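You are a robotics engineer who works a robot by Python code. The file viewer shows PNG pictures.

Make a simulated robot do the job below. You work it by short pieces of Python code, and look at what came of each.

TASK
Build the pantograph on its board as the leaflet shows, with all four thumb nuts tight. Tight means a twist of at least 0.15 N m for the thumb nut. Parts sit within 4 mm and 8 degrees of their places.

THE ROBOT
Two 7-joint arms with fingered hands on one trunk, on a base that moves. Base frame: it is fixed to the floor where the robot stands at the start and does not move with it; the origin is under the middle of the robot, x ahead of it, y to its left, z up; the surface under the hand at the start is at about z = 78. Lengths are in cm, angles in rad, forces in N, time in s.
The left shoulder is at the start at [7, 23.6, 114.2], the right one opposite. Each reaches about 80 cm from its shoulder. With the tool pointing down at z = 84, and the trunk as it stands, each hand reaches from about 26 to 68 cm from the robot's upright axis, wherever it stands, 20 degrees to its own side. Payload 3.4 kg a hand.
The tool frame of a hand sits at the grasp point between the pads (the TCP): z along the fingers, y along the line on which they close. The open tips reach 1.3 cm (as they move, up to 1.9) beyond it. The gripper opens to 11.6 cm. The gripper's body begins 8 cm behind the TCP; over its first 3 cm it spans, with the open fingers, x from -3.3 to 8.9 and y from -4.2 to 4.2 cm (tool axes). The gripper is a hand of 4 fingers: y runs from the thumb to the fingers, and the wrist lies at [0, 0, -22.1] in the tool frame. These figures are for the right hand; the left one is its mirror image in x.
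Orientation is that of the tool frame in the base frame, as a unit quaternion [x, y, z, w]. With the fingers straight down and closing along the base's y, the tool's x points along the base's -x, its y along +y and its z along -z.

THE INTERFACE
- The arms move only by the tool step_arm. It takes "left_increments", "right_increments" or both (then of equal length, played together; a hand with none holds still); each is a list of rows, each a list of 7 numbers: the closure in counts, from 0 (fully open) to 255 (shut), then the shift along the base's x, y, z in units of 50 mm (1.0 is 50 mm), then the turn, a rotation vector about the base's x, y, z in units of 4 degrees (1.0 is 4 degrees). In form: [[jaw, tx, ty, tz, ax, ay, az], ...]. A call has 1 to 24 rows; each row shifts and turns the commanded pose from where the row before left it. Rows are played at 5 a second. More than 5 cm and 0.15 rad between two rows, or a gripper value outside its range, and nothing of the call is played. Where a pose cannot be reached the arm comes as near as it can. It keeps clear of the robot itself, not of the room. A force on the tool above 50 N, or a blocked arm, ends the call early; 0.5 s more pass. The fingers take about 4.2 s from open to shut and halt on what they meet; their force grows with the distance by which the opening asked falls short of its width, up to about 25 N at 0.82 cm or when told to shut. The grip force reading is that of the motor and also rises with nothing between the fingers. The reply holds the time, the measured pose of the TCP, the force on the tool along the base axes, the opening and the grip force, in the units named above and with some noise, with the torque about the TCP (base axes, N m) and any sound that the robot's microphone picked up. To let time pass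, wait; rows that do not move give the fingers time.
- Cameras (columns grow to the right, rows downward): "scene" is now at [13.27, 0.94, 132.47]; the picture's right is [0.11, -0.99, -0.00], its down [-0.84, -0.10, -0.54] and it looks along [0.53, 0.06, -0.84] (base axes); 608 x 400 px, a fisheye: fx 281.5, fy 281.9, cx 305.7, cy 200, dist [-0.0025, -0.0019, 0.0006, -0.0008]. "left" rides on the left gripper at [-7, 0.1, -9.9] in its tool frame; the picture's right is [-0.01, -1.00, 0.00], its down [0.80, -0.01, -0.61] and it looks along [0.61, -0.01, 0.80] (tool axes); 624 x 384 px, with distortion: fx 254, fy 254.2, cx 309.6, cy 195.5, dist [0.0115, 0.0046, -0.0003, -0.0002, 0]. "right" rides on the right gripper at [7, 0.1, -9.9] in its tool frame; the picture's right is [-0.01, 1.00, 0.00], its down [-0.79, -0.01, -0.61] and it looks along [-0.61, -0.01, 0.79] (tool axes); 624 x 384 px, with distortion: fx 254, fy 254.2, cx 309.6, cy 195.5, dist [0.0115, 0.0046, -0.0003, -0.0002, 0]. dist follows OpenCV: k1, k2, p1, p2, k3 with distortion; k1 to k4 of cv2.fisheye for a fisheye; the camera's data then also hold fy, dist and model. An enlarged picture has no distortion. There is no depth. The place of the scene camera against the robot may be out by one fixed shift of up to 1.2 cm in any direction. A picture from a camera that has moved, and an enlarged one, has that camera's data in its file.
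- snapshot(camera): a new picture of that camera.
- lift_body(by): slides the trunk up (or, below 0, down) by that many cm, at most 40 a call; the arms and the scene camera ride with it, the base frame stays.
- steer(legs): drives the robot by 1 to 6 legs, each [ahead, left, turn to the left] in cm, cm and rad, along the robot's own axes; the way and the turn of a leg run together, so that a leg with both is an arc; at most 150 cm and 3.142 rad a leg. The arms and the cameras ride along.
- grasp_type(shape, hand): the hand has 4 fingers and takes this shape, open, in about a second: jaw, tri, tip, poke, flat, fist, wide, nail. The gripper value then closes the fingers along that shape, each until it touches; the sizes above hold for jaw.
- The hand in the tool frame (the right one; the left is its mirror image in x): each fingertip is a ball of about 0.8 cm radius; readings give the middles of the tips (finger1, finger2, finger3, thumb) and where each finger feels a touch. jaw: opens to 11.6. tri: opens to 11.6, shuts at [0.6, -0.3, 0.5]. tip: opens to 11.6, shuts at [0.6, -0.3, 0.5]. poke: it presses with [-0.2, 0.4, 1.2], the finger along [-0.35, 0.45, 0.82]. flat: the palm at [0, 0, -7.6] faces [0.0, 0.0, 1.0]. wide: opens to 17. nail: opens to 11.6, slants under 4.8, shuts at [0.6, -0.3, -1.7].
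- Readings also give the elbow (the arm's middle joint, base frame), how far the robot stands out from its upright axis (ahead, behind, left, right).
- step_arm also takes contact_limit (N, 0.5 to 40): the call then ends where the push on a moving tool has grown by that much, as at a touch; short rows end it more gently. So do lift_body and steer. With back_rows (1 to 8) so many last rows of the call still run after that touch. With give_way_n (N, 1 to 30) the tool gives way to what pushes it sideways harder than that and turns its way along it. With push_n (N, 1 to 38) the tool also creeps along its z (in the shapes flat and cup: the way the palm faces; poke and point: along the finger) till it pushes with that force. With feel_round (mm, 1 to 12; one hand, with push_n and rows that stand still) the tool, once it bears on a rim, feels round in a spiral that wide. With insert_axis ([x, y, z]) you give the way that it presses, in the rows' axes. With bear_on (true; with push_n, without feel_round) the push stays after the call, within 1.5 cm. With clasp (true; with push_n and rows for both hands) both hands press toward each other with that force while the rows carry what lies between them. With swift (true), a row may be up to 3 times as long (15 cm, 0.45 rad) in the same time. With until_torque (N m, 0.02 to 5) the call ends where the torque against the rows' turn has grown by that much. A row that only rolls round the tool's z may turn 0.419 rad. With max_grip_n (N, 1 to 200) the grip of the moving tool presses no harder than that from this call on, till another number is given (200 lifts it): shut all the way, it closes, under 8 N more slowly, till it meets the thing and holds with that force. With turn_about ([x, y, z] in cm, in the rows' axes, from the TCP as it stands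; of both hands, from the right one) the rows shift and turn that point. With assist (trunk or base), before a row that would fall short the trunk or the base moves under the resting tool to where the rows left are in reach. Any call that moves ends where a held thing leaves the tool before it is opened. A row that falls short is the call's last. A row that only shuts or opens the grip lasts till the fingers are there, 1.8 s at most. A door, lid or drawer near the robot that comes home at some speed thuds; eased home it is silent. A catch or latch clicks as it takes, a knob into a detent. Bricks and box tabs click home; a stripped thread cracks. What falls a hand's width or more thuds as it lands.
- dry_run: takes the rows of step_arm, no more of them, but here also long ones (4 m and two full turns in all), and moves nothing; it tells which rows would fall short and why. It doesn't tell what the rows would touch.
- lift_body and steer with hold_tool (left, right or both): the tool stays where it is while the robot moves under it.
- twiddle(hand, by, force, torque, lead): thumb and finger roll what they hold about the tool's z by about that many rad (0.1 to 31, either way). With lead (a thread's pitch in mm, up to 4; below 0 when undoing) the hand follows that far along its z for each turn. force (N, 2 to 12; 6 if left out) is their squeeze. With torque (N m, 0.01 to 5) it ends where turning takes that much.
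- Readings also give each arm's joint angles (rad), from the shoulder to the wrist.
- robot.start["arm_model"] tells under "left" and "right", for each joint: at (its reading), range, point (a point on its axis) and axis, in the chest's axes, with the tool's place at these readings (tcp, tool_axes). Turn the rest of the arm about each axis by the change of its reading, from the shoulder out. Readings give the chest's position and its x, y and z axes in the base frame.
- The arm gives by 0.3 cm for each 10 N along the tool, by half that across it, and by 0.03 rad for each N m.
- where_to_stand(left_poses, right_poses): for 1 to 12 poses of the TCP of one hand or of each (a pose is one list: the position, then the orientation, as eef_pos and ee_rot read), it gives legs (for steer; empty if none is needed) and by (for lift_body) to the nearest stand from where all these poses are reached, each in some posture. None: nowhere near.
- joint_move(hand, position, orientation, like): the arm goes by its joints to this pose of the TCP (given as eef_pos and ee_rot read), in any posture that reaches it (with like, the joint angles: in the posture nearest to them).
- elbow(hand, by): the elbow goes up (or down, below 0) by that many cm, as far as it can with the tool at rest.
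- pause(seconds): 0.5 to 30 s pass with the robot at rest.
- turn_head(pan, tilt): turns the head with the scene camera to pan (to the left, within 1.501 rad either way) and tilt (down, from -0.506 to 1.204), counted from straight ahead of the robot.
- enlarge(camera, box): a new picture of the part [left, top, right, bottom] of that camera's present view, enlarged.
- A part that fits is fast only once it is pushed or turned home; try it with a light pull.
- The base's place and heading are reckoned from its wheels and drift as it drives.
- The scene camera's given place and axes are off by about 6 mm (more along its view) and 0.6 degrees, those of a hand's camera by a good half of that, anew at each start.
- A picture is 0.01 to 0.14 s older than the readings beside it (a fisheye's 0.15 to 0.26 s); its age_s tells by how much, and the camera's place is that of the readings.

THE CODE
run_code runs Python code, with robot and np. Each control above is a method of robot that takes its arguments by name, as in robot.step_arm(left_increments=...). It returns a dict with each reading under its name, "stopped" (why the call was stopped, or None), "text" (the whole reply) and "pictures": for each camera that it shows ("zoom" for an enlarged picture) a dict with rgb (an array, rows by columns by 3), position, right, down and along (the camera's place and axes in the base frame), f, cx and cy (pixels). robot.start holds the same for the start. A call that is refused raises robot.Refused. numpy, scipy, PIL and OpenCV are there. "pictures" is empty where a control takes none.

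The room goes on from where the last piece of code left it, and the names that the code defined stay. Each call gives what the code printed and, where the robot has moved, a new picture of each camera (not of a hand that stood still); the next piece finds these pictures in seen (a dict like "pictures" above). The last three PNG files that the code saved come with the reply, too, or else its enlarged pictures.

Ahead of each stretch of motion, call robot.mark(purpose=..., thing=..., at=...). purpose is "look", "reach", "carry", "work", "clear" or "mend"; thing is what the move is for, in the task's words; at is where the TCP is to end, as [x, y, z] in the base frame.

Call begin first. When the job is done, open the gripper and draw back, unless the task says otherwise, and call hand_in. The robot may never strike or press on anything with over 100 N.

Request:
begin()

```text
The code runs in /workdir/runs/start0.
clock: 0.0
left_eef_pos: [49.15, 27.75, 110.15]
left_ee_rot: [0.0, 1.0, 0.0, 0.0]
left_wrist_force: [-0.8, 0.0, -0.6]
left_torque: [0.01, 0.0, 0.0]
left_grip_width: 11.57
left_grasp_force: 0.1
left_shape: jaw
left_fingertips: [[-1.88, 6.61, 0.4], [1.81, 6.57, 0.55], [1.86, -6.62, 0.51], [-1.91, -6.54, 0.52]]
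left_joint angles: [1.791, 0.88, -1.302, 1.522, -1.442, 2.012, -0.88]
left_elbow: [25.83, 42.63, 118.93]
right_eef_pos: [50.27, -20.84, 106.47]
right_ee_rot: [0.0, 1.0, 0.001, 0.0]
right_wrist_force: [-0.1, -0.8, -0.6]
right_torque: [0.03, 0.0, 0.04]
right_grip_width: 11.57
right_grasp_force: 0.1
right_shape: jaw
right_fingertips: [[1.92, 6.61, 0.46], [-1.9, 6.6, 0.44], [-1.87, -6.55, 0.47], [1.94, -6.61, 0.54]]
right_joint angles: [1.578, 0.71, -1.131, 1.55, -1.576, 2.012, 2.41]
right_elbow: [29.66, -39.62, 115.59]
trunk travel left (down, up): [-64.9, 29.1]
robot x, y, heading: [-0.04, -0.39, 0.0]
stands out: [58.7, 26.3, 50.0, 47.0]
chest position: [0.35, 0.03, 114.22]
chest axes: [[1.0, 0.0, -0.0031], [0.0, 1.0, -0.0002], [0.0031, 0.0002, 1.0]]
head pan, tilt: [0.115, 1.002]
at 0 s; pictures: scene, right, left
```

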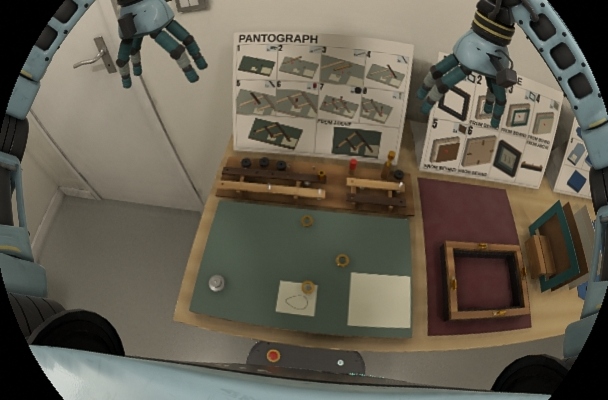

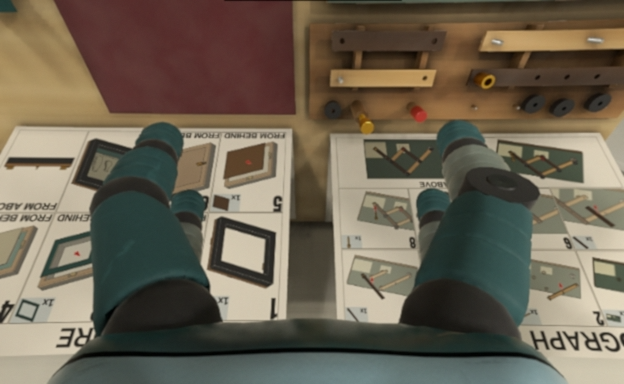

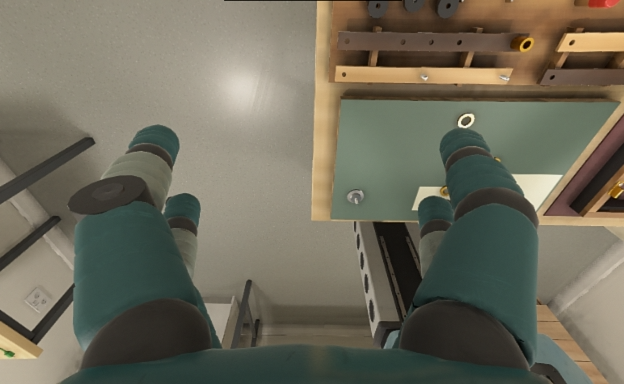

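```python
from PIL import Image
import cv2, json
def sv(p,name):
    Image.fromarray(p['rgb']).save(name)
def zoom(cam,box,name=None):
    r=robot.enlarge(camera=cam,box=box)
    p=r['pictures']['zoom']
    if name: sv(p,name)
    return p
z1=zoom('scene',[225,25,425,165],'z1.png')
print({k:(v if k!='rgb' else v.shape) for k,v in z1.items()})
z2=zoom('scene',[205,140,425,225],'z2.png')
z3=zoom('scene',[180,190,425,345],'z3.png')
print(robot.start.keys())
print(robot.start['arm_model'])
```

```text
{'position': array([ 13.27,   0.94, 132.47]), 'right': array([ 1.147e-01, -9.934e-01, -1.000e-04]), 'down': array([-0.839 , -0.0968, -0.5355]), 'along': array([ 0.5319,  0.0615, -0.8446]), 'f': 698.1, 'cx': 238.7, 'cy': 617.7, 'age_s': 0.233, 'rgb': (608, 608, 3)}
dict_keys(['stopped', 'text', 'clock', 'left_eef_pos', 'left_ee_rot', 'left_wrist_force', 'left_torque', 'left_grip_width', 'left_grasp_force', 'left_shape', 'left_fingertips', 'left_joint angles', 'left_elbow', 'right_eef_pos', 'right_ee_rot', 'right_wrist_force', 'right_torque', 'right_grip_width', 'right_grasp_force', 'right_shape', 'right_fingertips', 'right_joint angles', 'right_elbow', 'trunk travel left (down, up)', 'robot x, y, heading', 'stands out', 'chest position', 'chest axes', 'head pan, tilt', 'pictures', 'arm_model'])
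{'left': {'at': [1.79053, 0.87947, -1.30132, 1.52193, -1.44094, 2.01149, -0.87982], 'range': [[-1.15192, 2.96706], [-0.40143, 2.56563], [-2.56563, 2.56563], [0.03491, 2.51327], [-2.86234, 2.86234], [-2.00713, 2.00713], [-3.00197, 3.00197]], 'point': [[6.65, 16.89, 0.03], [6.65, 23.58, 0.04], [11.75, 29.9, 1.19], [25.56, 42.89, 5.11], [34.0, 39.58, 9.63], [48.34, 27.69, 18.5], [48.37, 27.69, 13.0]], 'axis': [[0.0, -1.0, -0.0002], [-0.221, -0.0002, 0.9753], [-0.6218, -0.7704, -0.1411], [0.413, -0.1695, -0.8948], [-0.695, 0.5763, -0.43], [0.6371, 0.7708, 0.0034], [-0.005, -0.0002, 1.0]], 'slides': [False, False, False, False, False, False, False], 'tcp': [48.45, 27.7, -3.64], 'tool_axes': [[-1.0, -0.0002, -0.005], [-0.0002, 1.0, 0.0002], [0.005, 0.0002, -1.0]]}, 'right': {'at': [1.57743, 0.71, -1.13045, 1.55003, -1.57638, 2.01167, 2.41047], 'range': [[-1.15192, 2.96706], [-0.40143, 2.56563], [-2.56563, 2.56563], [0.03491, 2.51327], [-2.86234, 2.86234], [-2.00713, 2.00713], [-3.00197, 3.00197]], 'point': [[6.65, -16.95, 0.03], [6.65, -23.64, 0.02], [12.87, -28.98, 0.08], [29.07, -39.5, 1.46], [37.04, -34.88, 5.65], [49.45, -21.0, 14.57], [49.49, -20.99, 9.07]], 'axis': [[0.0, -1.0, -0.0002], [0.0097, 0.0002, -1.0], [0.7584, -0.6518, 0.0072], [-0.2866, -0.3234, 0.9018], [0.6011, 0.6722, 0.4321], [-0.7444, 0.6677, -0.0033], [0.0065, 0.0023, -1.0]], 'slides': [False, False, False, False, False, False, False], 'tcp': [49.59, -20.95, -7.57], 'tool_axes': [[-1.0, 0.0, -0.0065], [0.0, 1.0, 0.0023], [0.0065, 0.0023, -1.0]]}}
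at 0 s; pictures: z1.png, z2.png, z3.png
```

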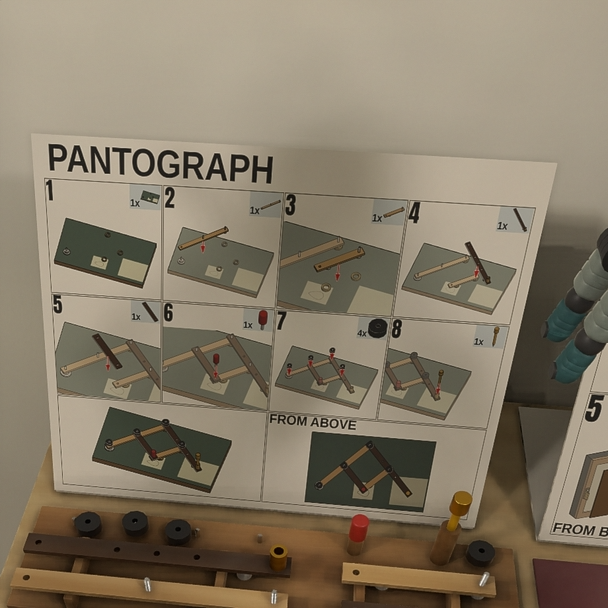

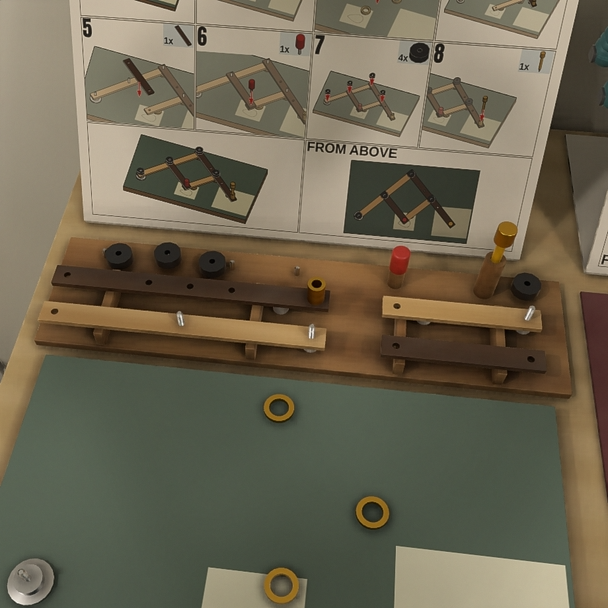

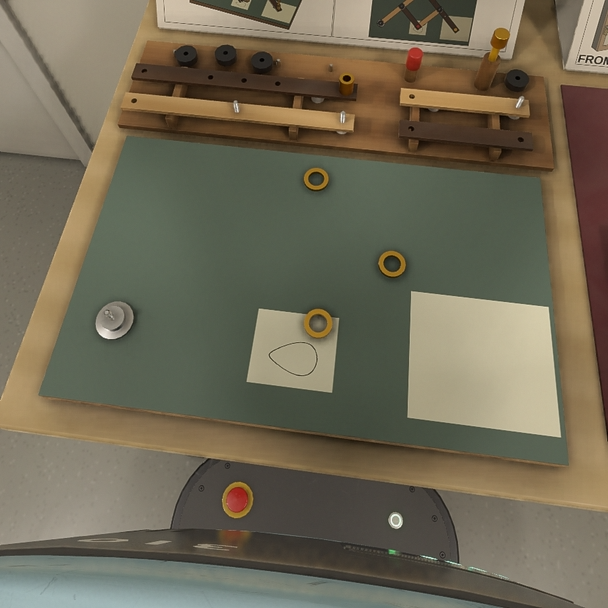

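```python
a=zoom('scene',[232,40,322,90],'z1.png')
b=zoom('scene',[318,44,412,96],'z2.png')
c=zoom('scene',[232,78,322,124],'z3.png')
```

```text
at 0 s; pictures: z1.png, z2.png, z3.png
```

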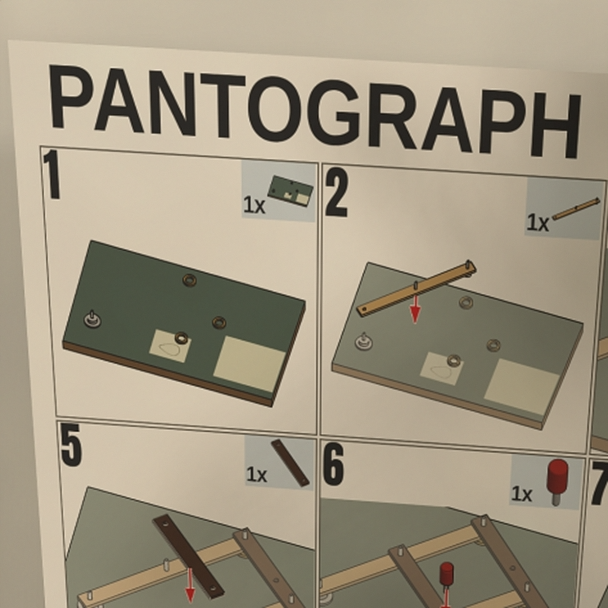

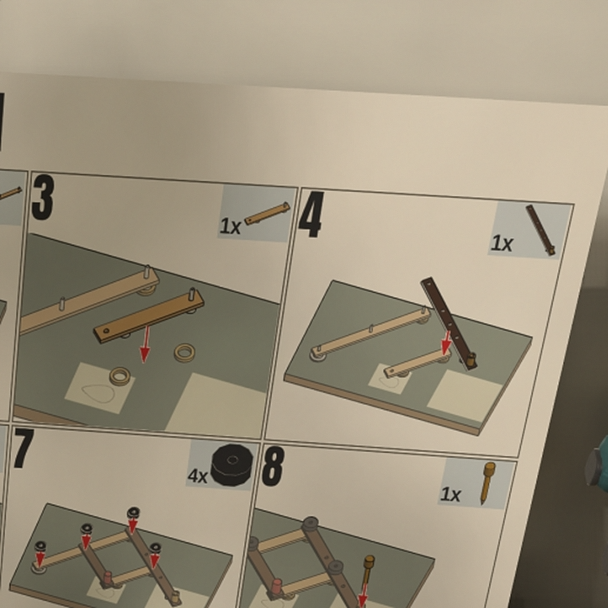

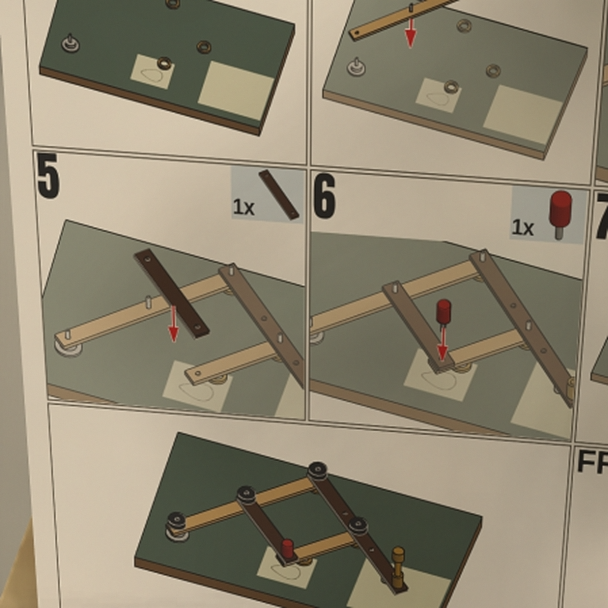

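```python
a=zoom('scene',[316,84,408,130],'z1.png')
b=zoom('scene',[244,112,312,158],'z2.png')
c=zoom('scene',[326,120,386,164],'z3.png')
```

```text
at 0 s; pictures: z1.png, z2.png, z3.png
```

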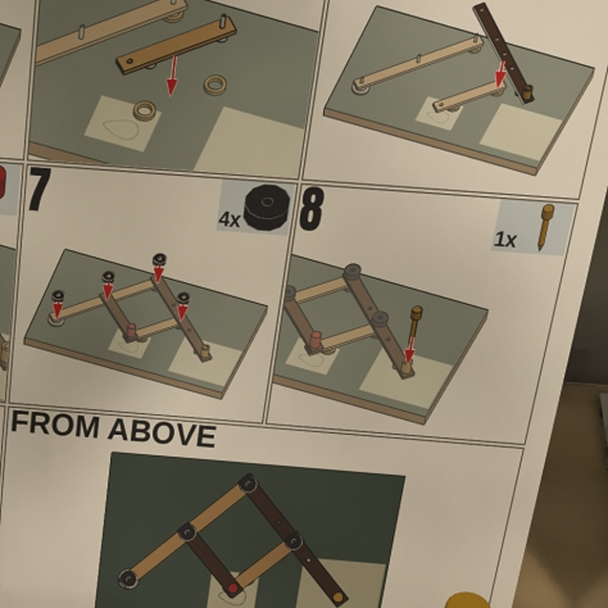

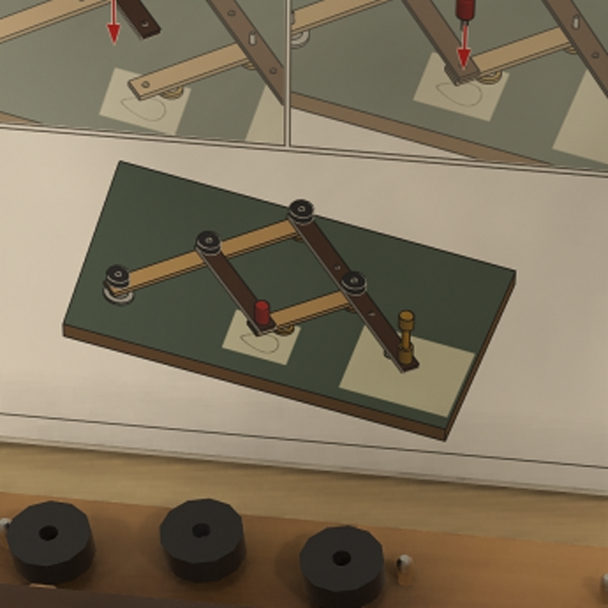

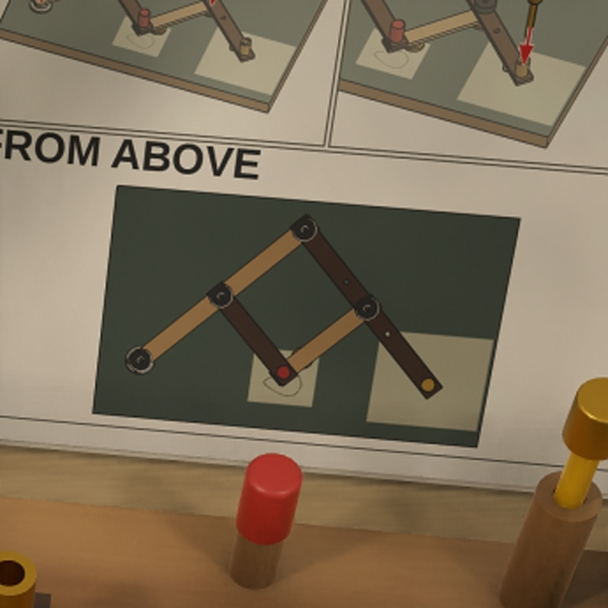

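```python
a=zoom('scene',[212,145,278,205],'z1.png')
b=zoom('scene',[272,148,338,212],'z2.png')
c=zoom('scene',[340,146,416,220],'z3.png')
```

```text
at 0 s; pictures: z1.png, z2.png, z3.png
```

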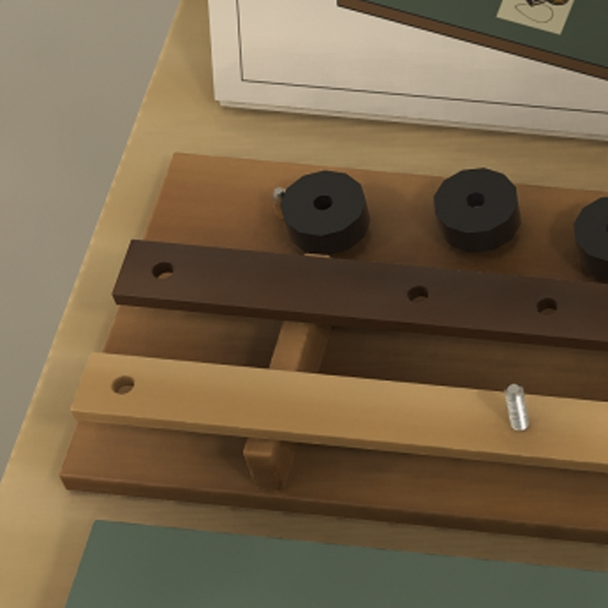

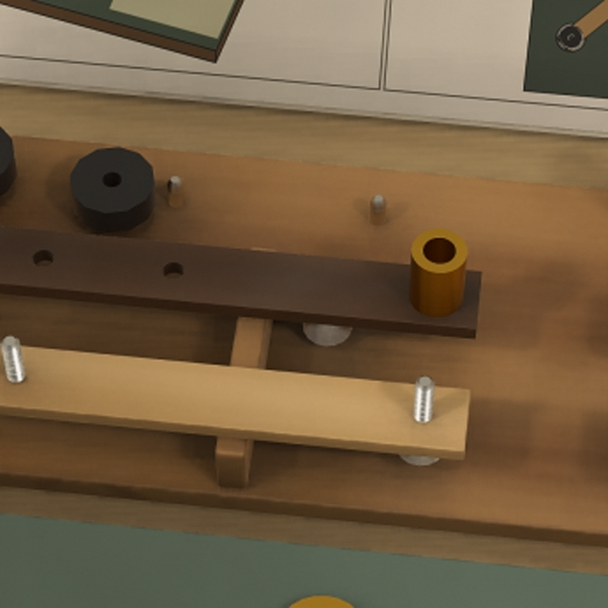

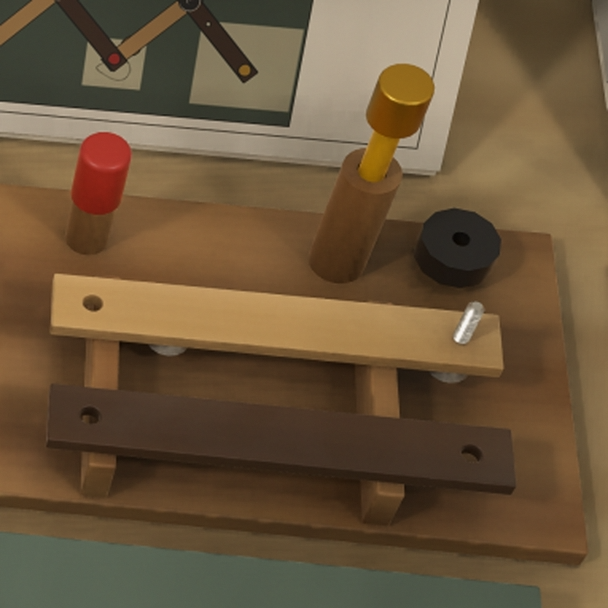

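```python
a=zoom('left',[325,0,545,110],'z1.png')
b=zoom('right',[305,10,460,140],'z2.png')
c=zoom('right',[460,10,624,130],'z3.png')
for p in (a,b,c): print({k:(v if k!='rgb' else v.shape) for k,v in p.items()})
for n,p in robot.start['pictures'].items(): print(n,{k:(v if k!='rgb' else v.shape) for k,v in p.items()})
```

```text
{'position': array([ 56.06,  27.94, 120.11]), 'right': array([ 1.05e-02, -1.00e+00,  2.00e-04]), 'down': array([-0.7941, -0.0082,  0.6078]), 'along': array([-0.6077, -0.0066, -0.7941]), 'f': 731.4, 'cx': -44.1, 'cy': 556.2, 'age_s': 0.114, 'rgb': (382, 624, 3)}
{'position': array([ 43.21, -20.89, 116.2 ]), 'right': array([0.0099, 1.    , 0.0012]), 'down': array([ 0.7945, -0.0087,  0.6073]), 'along': array([ 0.6073, -0.005 , -0.7945]), 'f': 753.9, 'cx': 96.6, 'cy': 545.6, 'age_s': 0.094, 'rgb': (382, 624, 3)}
{'position': array([ 43.21, -20.89, 116.2 ]), 'right': array([0.0099, 1.    , 0.0012]), 'down': array([ 0.7945, -0.0087,  0.6073]), 'along': array([ 0.6073, -0.005 , -0.7945]), 'f': 814.0, 'cx': -387.3, 'cy': 585.7, 'age_s': 0.094, 'rgb': (382, 624, 3)}
scene {'position': array([ 13.27,   0.94, 132.47]), 'right': array([ 1.147e-01, -9.934e-01, -1.000e-04]), 'down': array([-0.839 , -0.0968, -0.5355]), 'along': array([ 0.5319,  0.0615, -0.8446]), 'f': 281.5, 'cx': 305.7, 'cy': 200.0, 'fy': 281.9, 'dist': array([-0.0025, -0.0019,  0.0006, -0.0008]), 'model': 'fisheye', 'age_s': 0.233, 'rgb': (400, 608, 3)}
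right {'position': array([ 43.21, -20.89, 116.2 ]), 'right': array([0.0099, 1.    , 0.0012]), 'down': array([ 0.7945, -0.0087,  0.6073]), 'along': array([ 0.6073, -0.005 , -0.7945]), 'f': 254.0, 'cx': 309.6, 'cy': 195.5, 'fy': 254.2, 'dist': array([ 0.0115,  0.0046, -0.0003, -0.0002,  0.    ]), 'model': 'radial', 'age_s': 0.094, 'rgb': (384, 624, 3)}
left {'position': array([ 56.06,  27.94, 120.11]), 'right': array([ 1.05e-02, -1.00e+00,  2.00e-04]), 'down': array([-0.7941, -0.0082,  0.6078]), 'along': array([-0.6077, -0.0066, -0.7941]), 'f': 254.0, 'cx': 309.6, 'cy': 195.5, 'fy': 254.2, 'dist': array([ 0.0115,  0.0046, -0.0003, -0.0002,  0.    ]), 'model': 'radial', 'age_s': 0.114, 'rgb': (384, 624, 3)}
at 0 s; pictures: z1.png, z2.png, z3.png
```

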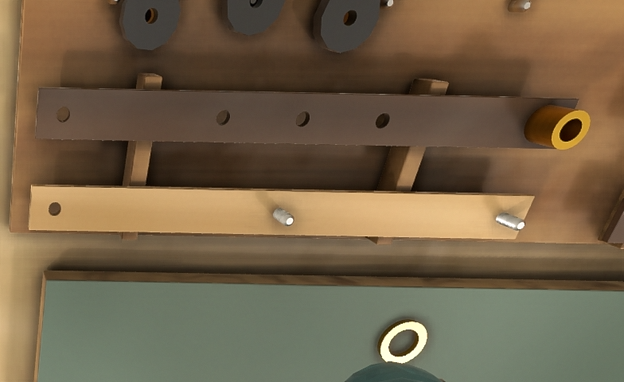

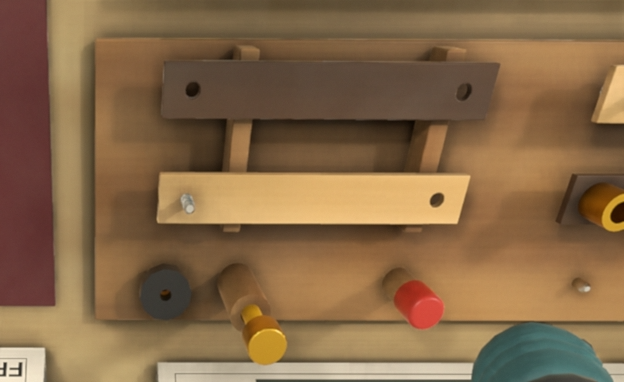

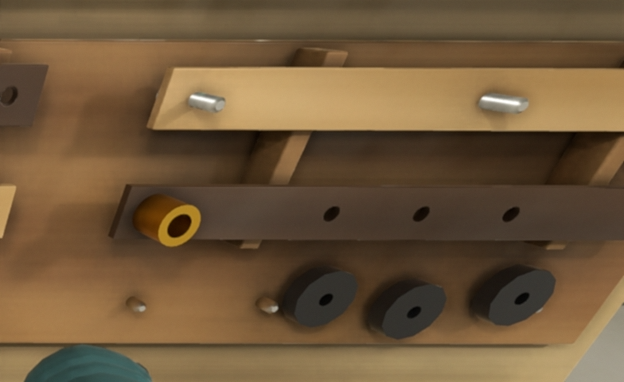

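```python
import pickle
from scipy.spatial.transform import Rotation as Rot
from scipy.optimize import least_squares
def ray(p,u,v):
    f=p['f']; fy=p.get('fy',f)
    if 'dist' in p:
        K=np.array([[f,0,p['cx']],[0,fy,p['cy']],[0,0,1.]])
        pt=np.array([[[u,v]]],float)
        if p['model']=='fisheye': x,y=cv2.fisheye.undistortPoints(pt,K,np.array(p['dist'],float))[0,0]
        else: x,y=cv2.undistortPoints(pt,K,np.array(p['dist'],float))[0,0]
    else:
        x=(u-p['cx'])/f; y=(v-p['cy'])/fy
    d=x*np.array(p['right'])+y*np.array(p['down'])+np.array(p['along'])
    return np.array(p['position'],float), d/np.linalg.norm(d)
def onz(p,u,v,z):
    o,d=ray(p,u,v); return o+d*(z-o[2])/d[2]
def proj(p,X):
    X=np.array(X,float)-np.array(p['position'])
    c=np.array([X@np.array(p['right']),X@np.array(p['down']),X@np.array(p['along'])])
    f=p['f']; fy=p.get('fy',f)
    if 'dist' in p:
        K=np.array([[f,0,p['cx']],[0,fy,p['cy']],[0,0,1.]])
        if p['model']=='fisheye': return cv2.fisheye.projectPoints(c.reshape(1,1,3),np.zeros(3),np.zeros(3),K,np.array(p['dist'],float))[0][0,0]
        return cv2.projectPoints(c.reshape(1,1,3),np.zeros(3),np.zeros(3),K,np.array(p['dist'],float))[0][0,0]
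    return np.array([p['cx']+f*c[0]/c[2],p['cy']+fy*c[1]/c[2]])
def tri(obs):
    A=np.zeros((3,3));b=np.zeros(3);R=[]
    for p,u,v in obs:
        o,d=ray(p,u,v);M=np.eye(3)-np.outer(d,d);A+=M;b+=M@o;R.append((o,d,M))
    X=np.linalg.solve(A,b)
    return X,[np.linalg.norm(M@(X-o)) for o,d,M in R]
np.set_printoptions(precision=3,suppress=True,linewidth=160)
Z={}
Z['L1']=zoom('left',[330,0,434,64],'z1.png')
Z['L2']=zoom('left',[330,40,434,104],'z2.png')
Z['L3']=zoom('left',[434,25,538,89],'z3.png')
```

```text
at 0 s; pictures: z1.png, z2.png, z3.png
```

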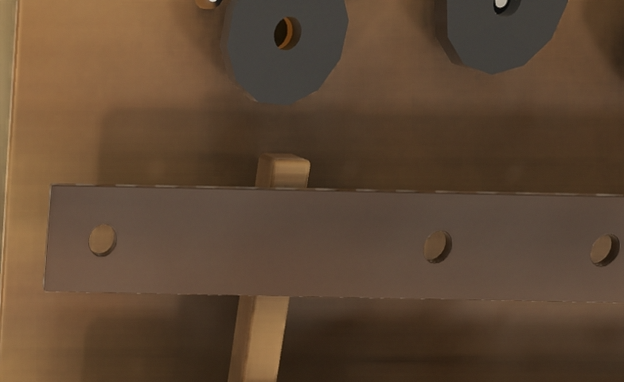

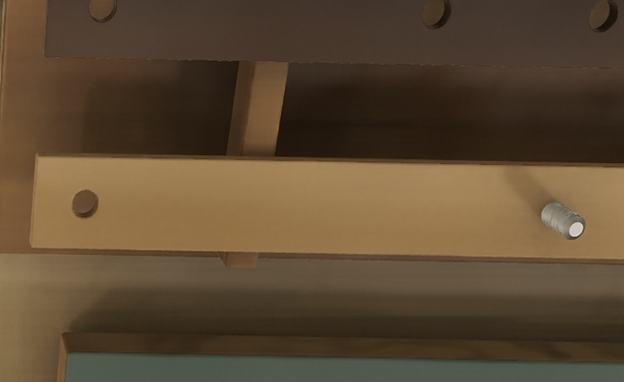

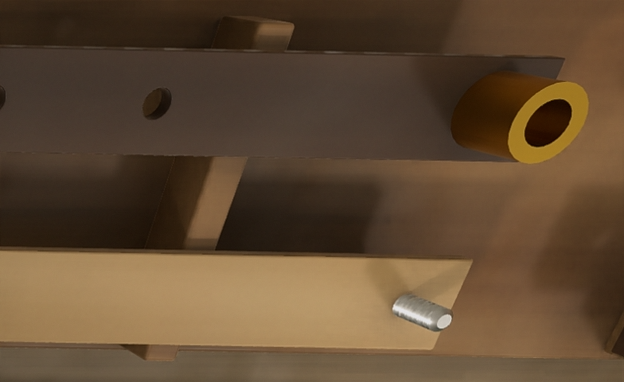

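```python
Z['L4']=zoom('left',[320,165,424,229],'z1.png')
Z['L5']=zoom('left',[420,95,524,159],'z2.png')
Z['L6']=zoom('left',[520,15,624,95],'z3.png')
```

```text
at 0 s; pictures: z1.png, z2.png, z3.png
```

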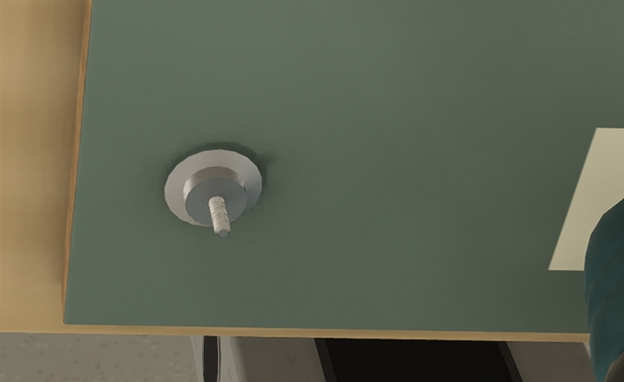

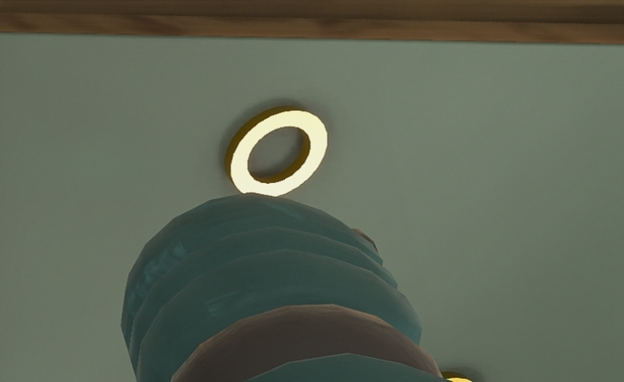

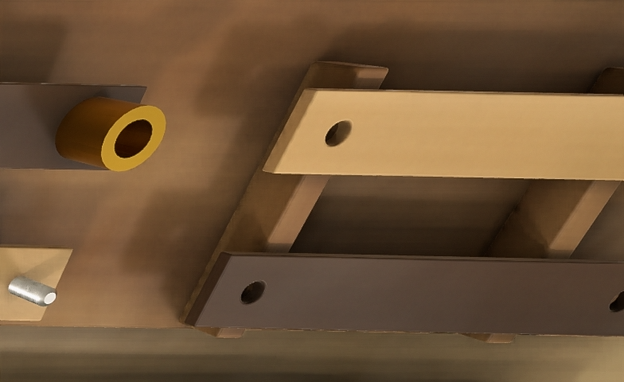

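```python
Z['S1']=zoom('scene',[185,250,255,320],'z1.png')
Z['S2']=zoom('scene',[275,210,365,300],'z2.png')
Z['S3']=zoom('scene',[335,255,425,345],'z3.png')
```

```text
at 0 s; pictures: z1.png, z2.png, z3.png
```

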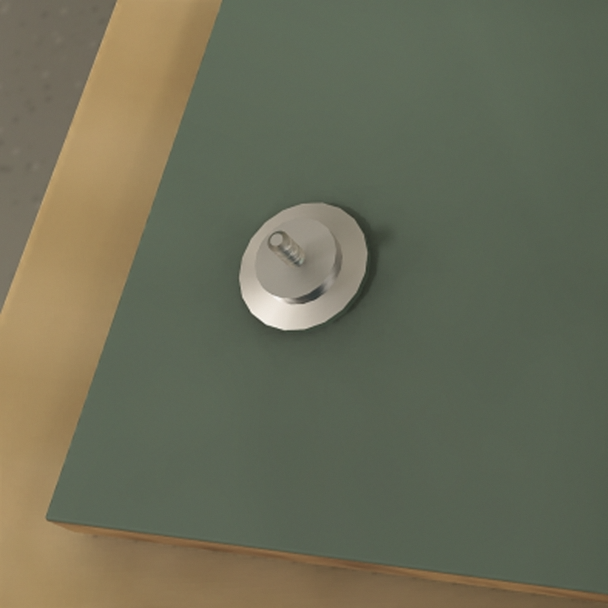

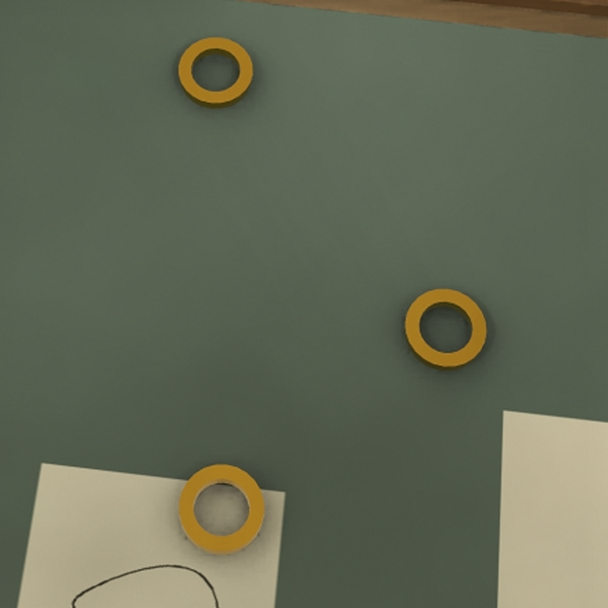

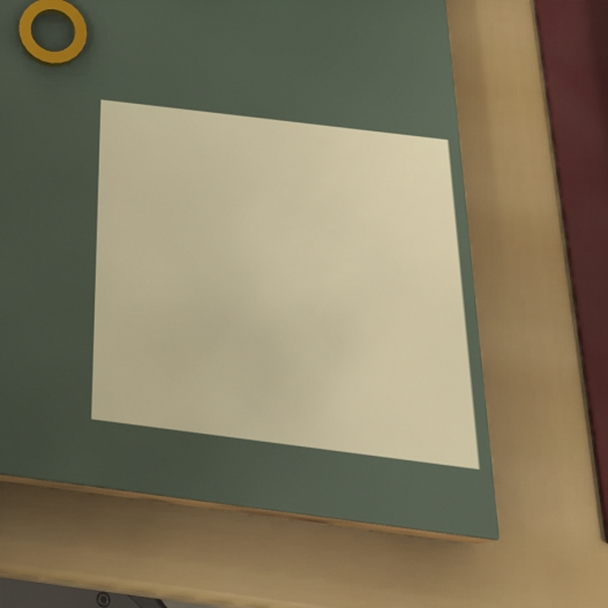

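```python
Z['S4']=zoom('scene',[212,145,278,205],'z1.png')
Z['S5']=zoom('scene',[272,148,338,212],'z2.png')
Z['S6']=zoom('scene',[340,146,416,220],'z3.png')
```

```text
at 0 s; pictures: z1.png, z2.png, z3.png
```

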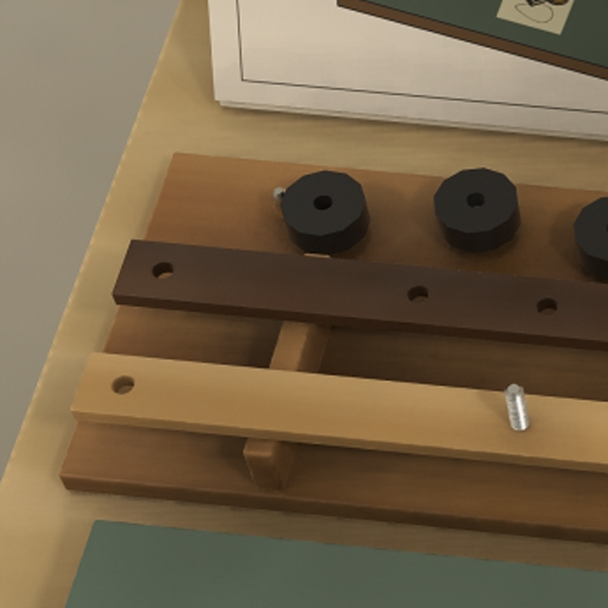

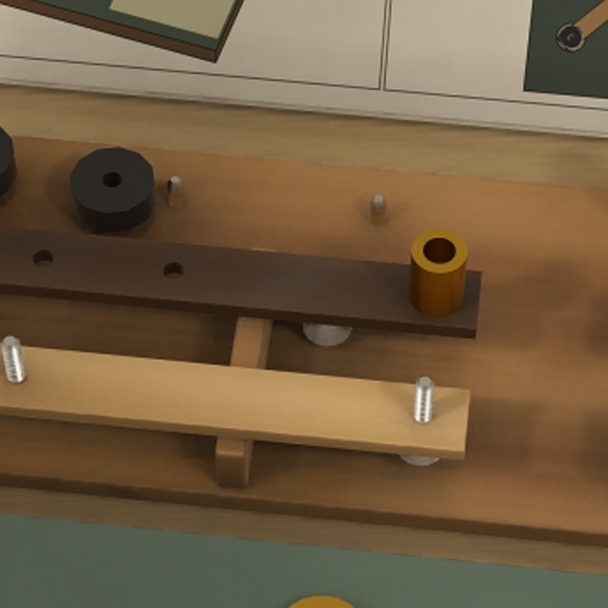

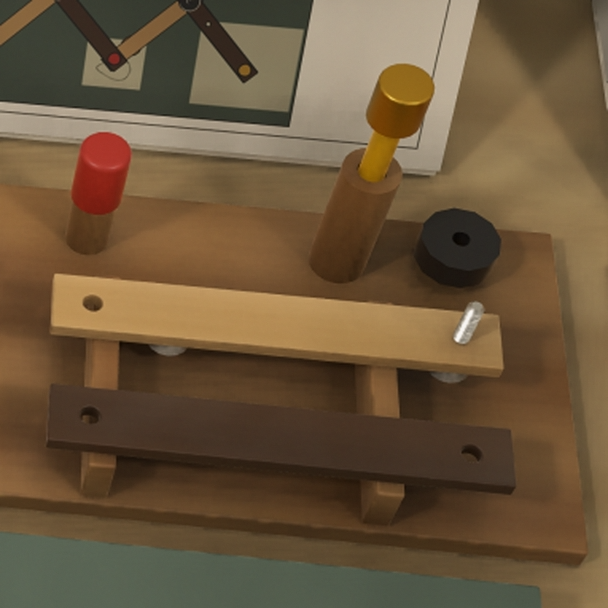

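```python
Z['R1']=zoom('right',[315,20,450,100],'z1.png')
Z['R2']=zoom('right',[315,70,435,140],'z2.png')
Z['R3']=zoom('right',[465,20,624,125],'z3.png')
```

```text
at 0 s; pictures: z1.png, z2.png, z3.png
```

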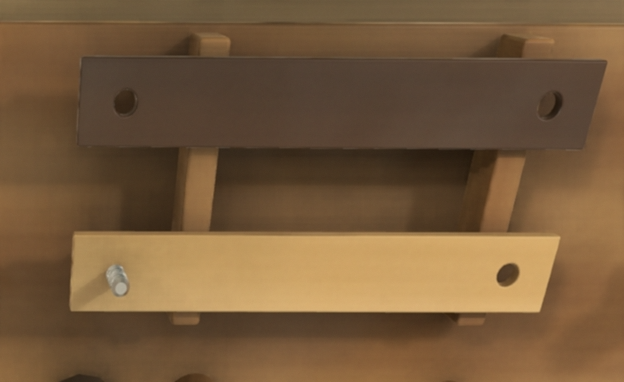

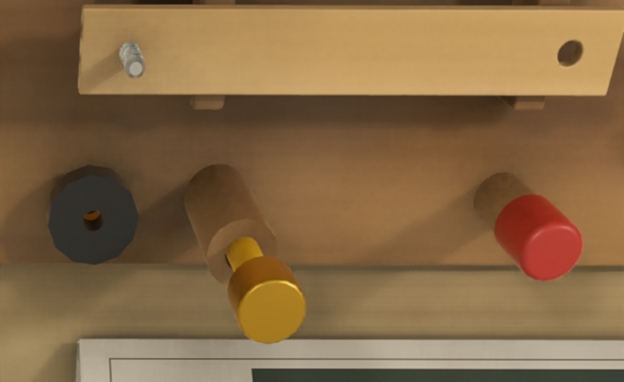

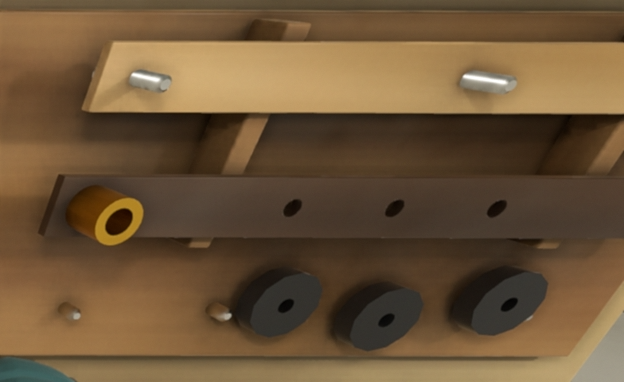

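```python
OBS=[('L1','C0',103,240),('L1','C1',438,246),('L1','C2',604,249),('L1','N1',287,33),
('L3','C3',157,103),('L3','Cs',548,122),('L3','A2t',444,321),
('S4','C0',163,270),('S4','C1',418,293),('S4','C2',547,306),('S4','A0',123,385),('S4','A1t',514,388),('S4','N1',323,202),('S4','N2',476,200),
('S5','C2',43,258),('S5','C3',173,269),('S5','Cs',439,250),('S5','A2t',425,381),('S5','N3',112,179),
('R3','C3',293,208),('R3','C2',395,208),('R3','C1',497,209),('R3','Cs',119,221),('R3','A2t',165,84),('R3','A1t',510,85),('R3','N3',286,305),('R3','N2',386,320),('R3','N1',509,304),
('L2','A0',85,203),('L2','A1t',576,229),
('L6','B0',338,133),('L6','D0',253,292),
('S6','B0',93,303),('S6','D0',90,415),('S6','D1',472,452),('S6','B1t',476,307),('S6','red',105,152),('S6','pen',406,85),('S6','N4',461,239),
('R1','D1',126,102),('R1','D0',551,104),('R1','B0',508,274),('R1','B1t',121,288),
('R2','N4',93,220),('R2','pen',272,311),('R2','red',552,251),
('L4','Pt',222,233),('L4','BL',64,323),('S1','Pt',276,240),('S1','BL',47,519),
('L5','r1',278,153),('S2','r1',216,70),('L2','TL',67,352),('S4','TL',95,520)]
def corr(p,c):
    # c: 6 (shift in camera axes cm, rotvec in camera axes)
    q=dict(p); M=np.array([p['right'],p['down'],p['along']],float).T
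    q['position']=np.array(p['position'])+M@c[:3]
    M2=M@Rot.from_rotvec(c[3:]).as_matrix()
    q['right'],q['down'],q['along']=M2.T
    return q
names=sorted({o[1] for o in OBS})
P0={n:tri([(Z[k],u,v) for k,m,u,v in OBS if m==n]) for n in names}
for n in names: print(n,P0[n][0],np.array(P0[n][1]))
def res(x):
    cs={'S':x[:6],'L':x[6:12],'R':x[12:18]}
    P=dict(zip(names,x[18:].reshape(-1,3)))
    r=[]
    for k,n,u,v in OBS:
        r+=list((proj(corr(Z[k],cs[k[0]]),P[n])-[u,v])/1.0)
    r+=list(cs['S'][:3]/0.8)+list(cs['S'][3:]/0.008)
    for h in 'LR': r+=list(cs[h][:3]/0.25)+list(cs[h][3:]/0.005)
    for a,b in [('C0','C3'),('D0','D1'),('BL','TL'),('A1t','A2t'),('N1','N4'),('N3','N4'),('A2t','B1t')]: r.append((P[a][2]-P[b][2])/0.05)
    return np.array(r)
x0=np.r_[np.zeros(18),np.array([P0[n][0] for n in names]).ravel()]
s=least_squares(res,x0)
print(s.cost,s.x[:18].reshape(3,6))
P=dict(zip(names,s.x[18:].reshape(-1,3)))
for n in names: print(n,P[n])
CS={'S':s.x[:6],'L':s.x[6:12],'R':s.x[12:18]}
print(np.round(s.fun,1))
```

```text
A0 [47.622 23.524 81.681] [0.572 0.572]
A1t [47.679 12.33  82.63 ] [0.715 0.449 0.412]
A2t [47.599  1.234 82.721] [0.345 0.593 0.405]
B0 [51.528 -5.836 81.217] [0.3   0.51  0.406]
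B1t [ 51.409 -16.774  82.684] [0.341 0.341]
BL [18.72  23.622 80.184] [0.65 0.65]
C0 [51.589 23.489 81.811] [0.544 0.544]
C1 [51.735 16.012 81.032] [0.431 0.756 0.46 ]
C2 [51.712 12.526 81.078] [0.567 0.5   0.502 0.63 ]
C3 [51.676  8.612 81.103] [0.379 0.679 0.455]
Cs [51.616  1.223 83.147] [0.338 0.604 0.456]
D0 [47.432 -5.847 81.231] [0.313 0.499 0.363]
D1 [ 47.265 -16.787  81.183] [0.301 0.301]
N1 [55.445 19.782 80.082] [0.446 0.802 0.484]
N2 [56.611 16.141 79.038] [0.421 0.421]
N3 [55.938 11.693 79.158] [0.439 0.439]
N4 [ 55.917 -17.375  80.23 ] [0.393 0.393]
Pt [25.265 19.152 82.939] [0.603 0.603]
TL [43.895 23.522 80.557] [0.582 0.582]
pen [ 55.749 -13.76   87.114] [0.43 0.43]
r1 [40.967  3.469 80.881] [0.419 0.419]
red [56.12  -5.621 82.539] [0.435 0.435]
6.528487337484081 [[ 0.457  0.356  0.984  0.     0.003  0.005]
 [-0.094 -0.033  0.155 -0.001 -0.007 -0.   ]
 [-0.05   0.182 -0.167  0.     0.004 -0.002]]
A0 [47.651 23.32  80.799]
A1t [47.551 12.245 82.442]
A2t [47.445  1.186 82.441]
B0 [51.387 -5.886 80.851]
B1t [ 51.306 -16.925  82.423]
BL [18.803 23.55  79.749]
C0 [51.669 23.271 80.841]
C1 [51.617 15.91  80.857]
C2 [51.577 12.236 80.823]
C3 [51.543  8.538 80.865]
Cs [51.473  1.159 82.865]
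D0 [47.274 -5.88  80.884]
D1 [ 47.159 -16.93   80.901]
N1 [55.335 19.661 79.936]
N2 [55.922 15.194 79.926]
N3 [55.319 10.919 79.946]
N4 [ 55.835 -17.542  79.944]
Pt [25.258 19.026 82.446]
TL [43.895 23.337 79.754]
pen [ 55.558 -13.924  86.99 ]
r1 [40.794  3.193 80.184]
red [55.728 -5.897 82.809]
[-0.1  0.3  0.1 -0.2  0.4  0.1  0.2 -0.   0.1 -0.3 -0.2  0.2 -0.2 -0.4  0.2 -0.5 -0.1 -0.  -0.5  0.1  0.5 -0.2  0.1  0.6 -0.2  0.1 -0.1 -0.3 -0.4 -0.  -0.2
  0.5  0.3  0.1  0.5  0.1  0.   0.2 -0.  -0.1 -0.4 -0.   0.  -0.3  0.1  0.5  0.3 -0.3  0.5  0.1  0.1  0.2 -0.2 -0.3  0.1  0.  -0.4  0.2  0.2 -0.4 -0.   0.1
 -0.1  0.5 -0.2 -0.2  0.1 -0.2 -0.1  0.4  0.  -0.5 -0.1 -0.1 -0.  -0.  -0.   0.1 -0.   0.3 -0.1  0.3 -0.2 -0.1 -0.  -0.3 -0.   0.1 -0.  -0.  -0.1 -0.1  0.1
 -0.1  0.1  0.1 -0.1  0.  -0.  -0.   0.  -0.  -0.   0.  -0.2  0.   0.2  0.   0.6  0.4  1.2  0.   0.4  0.6 -0.4 -0.1  0.6 -0.2 -1.4 -0.  -0.2  0.7 -0.7  0.
  0.8 -0.4 -0.5 -0.4 -0.1  0.  -0.2  0.   0.4]
at 0 s; pictures: none, as the robot has not moved
```

```python
def C(k): return corr(Z[k],CS[k[0]])
zt=80.85
for n,uv in dict(r1=(216,70),r2=(446,327),r3=(222,509)).items():
    P[n]=onz(C('S2'),*uv,80.184); print(n,P[n])
print('ring out',np.linalg.norm(onz(C('S2'),178,509,80.18)-onz(C('S2'),265,509,80.18)),'in',np.linalg.norm(onz(C('S2'),194,509,80.18)-onz(C('S2'),249,509,80.18)))
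print('P-r1',np.linalg.norm((P['Pt']-P['r1'])[:2]),'r1-r2',np.linalg.norm((P['r2']-P['r1'])[:2]),'r2-r3',np.linalg.norm((P['r2']-P['r3'])[:2]))
for a,b in [('Pt','r1'),('r3','r2'),('r1','r2')]:
    d=P[b]-P[a];print(a,b,np.degrees(np.arctan2(d[1],d[0])))
print('D corners',[onz(C('R1'),u,v,zt) for u,v in [(81,57),(607,60),(584,149),(78,147)]])
print('B corners',[onz(C('R1'),u,v,zt) for u,v in [(73,235),(560,237),(540,312),(70,311)]])
print('A corners',[onz(C('L2'),u,v,zt) for u,v in [(37,155),(32,247)]],[onz(C('L3'),u,v,zt) for u,v in [(473,261),(433,349)]])
print('C corners',[onz(C('L1'),u,v,zt) for u,v in [(51,186),(46,291)]],[onz(C('L3'),u,v,zt) for u,v in [(565,58)]])
def dist(k,a,b,z): return np.linalg.norm(onz(C(k),*a,z)-onz(C(k),*b,z))
print('hole',dist('L1',(89,240),(117,240),zt),dist('L2',(72,203),(98,203),zt),dist('R1',(113,102),(139,102),zt),dist('R1',(497,274),(520,274),zt))
print('stud',dist('S5',(415,400),(433,400),81.7),dist('L4',(211,214),(228,214),81.7))
print('nut',dist('R2',(49,220),(138,220),79.94),dist('S4',(282,202),(364,202),79.94),'hole',dist('S4',(314,202),(332,202),79.94))
print('red',dist('S6',(80,152),(130,152),82.8),'pen',dist('S6',(378,85),(434,85),87),'shaft',dist('S6',(364,155),(393,158),84.5))
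print('sleeve',dist('S5',(411,250),(467,250),82.86),dist('S5',(423,250),(455,250),82.86))
print('tray corner',tri([(C('S6'),550,235),(corr(robot.start['pictures']['right'],CS['R']),309,119.5)]))
def height(k,xy,u,v):
    o,d=ray(C(k),u,v); t=((np.array(xy[:2])-o[:2])@d[:2])/(d[:2]@d[:2]); return o+d*t
print('post shoulder',height('L4',P['Pt'],215.5,202),height('S1',P['Pt'],296,259),dist('S1',(255,259),(336,259),80.5))
c=onz(C('S6'),515,487,zt); print('D thick',c,height('S6',c,513,493))
c=onz(C('S5'),465,452,zt); print('A thick',c,height('S5',c,464,459))
c=onz(C('S5'),476,330,zt); print('C thick',c,height('S5',c,475,337))
print('foot C',onz(C('S5'),327,328,79.5),'foot A',onz(C('S5'),421,446,79.75),'B',onz(C('S6'),169,340,79.75),onz(C('S6'),449,365,79.75))
print('leaflet base',onz(C('S4'),216,103,78),onz(C('S6'),438,172,78))
print('pen holder top',height('S6',P['pen'],372,170),'bottom',height('S6',P['pen'],340,260),'cap bottom',height('S6',P['pen'],395,117))
print('red bottom',height('S6',P['red'],96,194),'holder bottom',height('S6',P['red'],87,238))
```

```text
r1 [40.79   3.193 80.184]
r2 [32.896 -4.568 80.184]
r3 [26.84   1.535 80.184]
ring out 2.462701040957125 in 1.556879968371413
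P-r1 22.180017194075322 r1-r2 11.069565666746685 r2-r3 8.597617270257361
Pt r1 -45.549914577032744
r3 r2 -45.2198349398542
r1 r2 -135.48723102805428
D corners [array([ 46.166, -18.136,  80.85 ]), array([46.31 , -4.714, 80.85 ]), array([48.306, -4.687, 80.85 ]), array([ 48.177, -18.117,  80.85 ])]
B corners [array([ 50.308, -18.154,  80.85 ]), array([50.443, -4.693, 80.85 ]), array([52.41 , -4.685, 80.85 ]), array([ 52.296, -18.151,  80.85 ])]
A corners [array([48.69 , 24.518, 80.85 ]), array([46.685, 24.499, 80.85 ])] [array([48.394, -0.019, 80.85 ]), array([46.442, -0.002, 80.85 ])]
C corners [array([52.671, 24.483, 80.85 ]), array([50.689, 24.445, 80.85 ])] [array([52.449, -0.048, 80.85 ])]
hole 0.6137975618232588 0.6140174421137329 0.6749603829506636 0.6475790761795579
stud 0.4764885109679072 0.5475239435002531
nut 2.460271355846697 2.4174914877698033 hole 0.5306688631433116
red 1.5399453511599173 pen 1.6122772150726594 shaft 0.8494669295962888
sleeve 1.5124930481020238 0.8642817417595701
tray corner (array([ 57.69 , -21.007,  78.304]), [np.float64(0.02858439801850419), np.float64(0.028584398018494796)])
post shoulder [25.261 19.014 80.854] [25.257 19.027 80.728] 2.0557459268450087
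D thick [ 46.134 -18.085  80.85 ] [ 46.115 -18.119  80.552]
A thick [46.378 -0.022 80.85 ] [46.378 -0.015 80.504]
C thick [50.389 -0.034 80.85 ] [50.389 -0.027 80.52 ]
foot C [50.984  4.137 79.5  ] foot A [47.155  1.168 79.75 ] B [51.042 -8.382 79.75 ] [ 51.035 -16.878  79.75 ]
leaflet base [60.515 24.638 78.   ] [ 60.228 -17.672  78.   ]
pen holder top [ 55.559 -13.921  83.187] bottom [ 55.523 -14.024  78.756] cap bottom [ 55.542 -13.969  85.625]
red bottom [55.726 -5.913 80.767] holder bottom [55.722 -5.941 78.521]
at 0 s; pictures: none, as the robot has not moved
```

```python
R0=Rot.from_quat([0,1,0,0])
def Q(psi): return Rot.from_euler('z',psi,degrees=True)*R0
def pose(p,psi): return list(map(float,p))+list(map(float,Q(psi).as_quat()))
def wts(h,lst):
    r=robot.where_to_stand(**{h+'_poses':[pose(p,a) for p,a in lst]})
    return r['text']
T=[('left',[47.6,17,81.2],90),('left',[29.5,14.7,81.5],135),('left',[47.6,12,81.2],-90),('left',[33,11,81.5],-45),
('right',[51.3,-11.4,81.2],90),('right',[29,-0.6,81.5],135),('right',[29,-0.6,81.5],-45),
('left',[51.6,17.5,81.2],90),('left',[36.8,-0.7,82],45),
('right',[47.2,-11.4,81.2],90),('right',[29,7.2,82],45),
('right',[55.7,-5.9,82.3],45),('right',[25.1,3.3,83.2],45),('right',[25.1,3.3,83.2],90),('right',[25.1,3.3,83.2],135),('right',[25.1,3.3,87],135),('left',[25.1,3.3,83.2],45),
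('left',[55.3,19.7,80],90),('left',[25.3,19,83],90),('left',[25.3,19,83],45),
('right',[55.5,-13.9,87],90),('right',[55.5,-13.9,94],90),('right',[25,-12.3,87],90),('right',[25,-12.3,92],90),('right',[25,-12.3,92],135)]
for h,p,a in T: print(h,p,a,wts(h,[(p,a)]))
```

```text
left [47.6, 17, 81.2] 90 legs: []
by: 0.0
left [29.5, 14.7, 81.5] 135 legs: []
by: 0.0
left [47.6, 12, 81.2] -90 legs: []
by: 0.0
left [33, 11, 81.5] -45 legs: []
by: 0.0
right [51.3, -11.4, 81.2] 90 legs: []
by: -10.0
right [29, -0.6, 81.5] 135 legs: []
by: 0.0
right [29, -0.6, 81.5] -45 legs: []
by: 0.0
left [51.6, 17.5, 81.2] 90 legs: []
by: 0.0
left [36.8, -0.7, 82] 45 legs: []
by: 0.0
right [47.2, -11.4, 81.2] 90 legs: []
by: 0.0
right [29, 7.2, 82] 45 legs: []
by: 0.0
right [55.7, -5.9, 82.3] 45 legs: [[0.0, 0.0, 0.262]]
by: 0.0
right [25.1, 3.3, 83.2] 45 legs: []
by: 0.0
right [25.1, 3.3, 83.2] 90 legs: []
by: 0.0
right [25.1, 3.3, 83.2] 135 legs: []
by: 0.0
right [25.1, 3.3, 87] 135 legs: []
by: 0.0
left [25.1, 3.3, 83.2] 45 legs: []
by: 0.0
left [55.3, 19.7, 80] 90 legs: [[0.0, 0.0, -0.262]]
by: 0.0
left [25.3, 19, 83] 90 legs: []
by: 10.0
left [25.3, 19, 83] 45 legs: []
by: 10.0
right [55.5, -13.9, 87] 90 legs: [[0.0, 0.0, 0.262]]
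by: 0.0
right [55.5, -13.9, 94] 90 legs: [[0.0, 0.0, 0.262]]
by: 0.0
right [25, -12.3, 87] 90 legs: []
by: 10.0
right [25, -12.3, 92] 90 legs: []
by: -10.0
right [25, -12.3, 92] 135 legs: []
by: -10.0
at 0 s; pictures: scene
```

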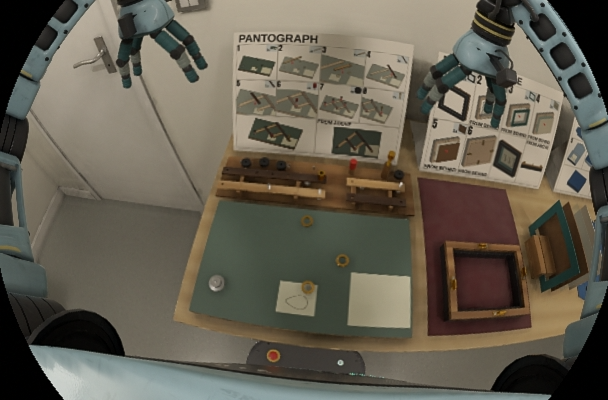

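```python
def crop(p,box,s=4):
    im=Image.fromarray(p['rgb']).crop(box); return im.resize((im.width*s,im.height*s),Image.BICUBIC)
a=zoom('scene',[318,48,366,88],'z1.png')
b=zoom('scene',[300,165,332,203],'z2.png')
c=zoom('right',[505,85,615,125],'z3.png')
r=robot.snapshot(camera='left');print(r['text']); print(r['pictures']['left']['position'])
r=robot.snapshot(camera='left');print(r['text']); print(r['pictures']['left']['position'])
```

```text
taken
[ 56.06  27.94 120.11]
taken
[ 56.06  27.94 120.11]
at 0 s; pictures: z1.png, z2.png, z3.png
```

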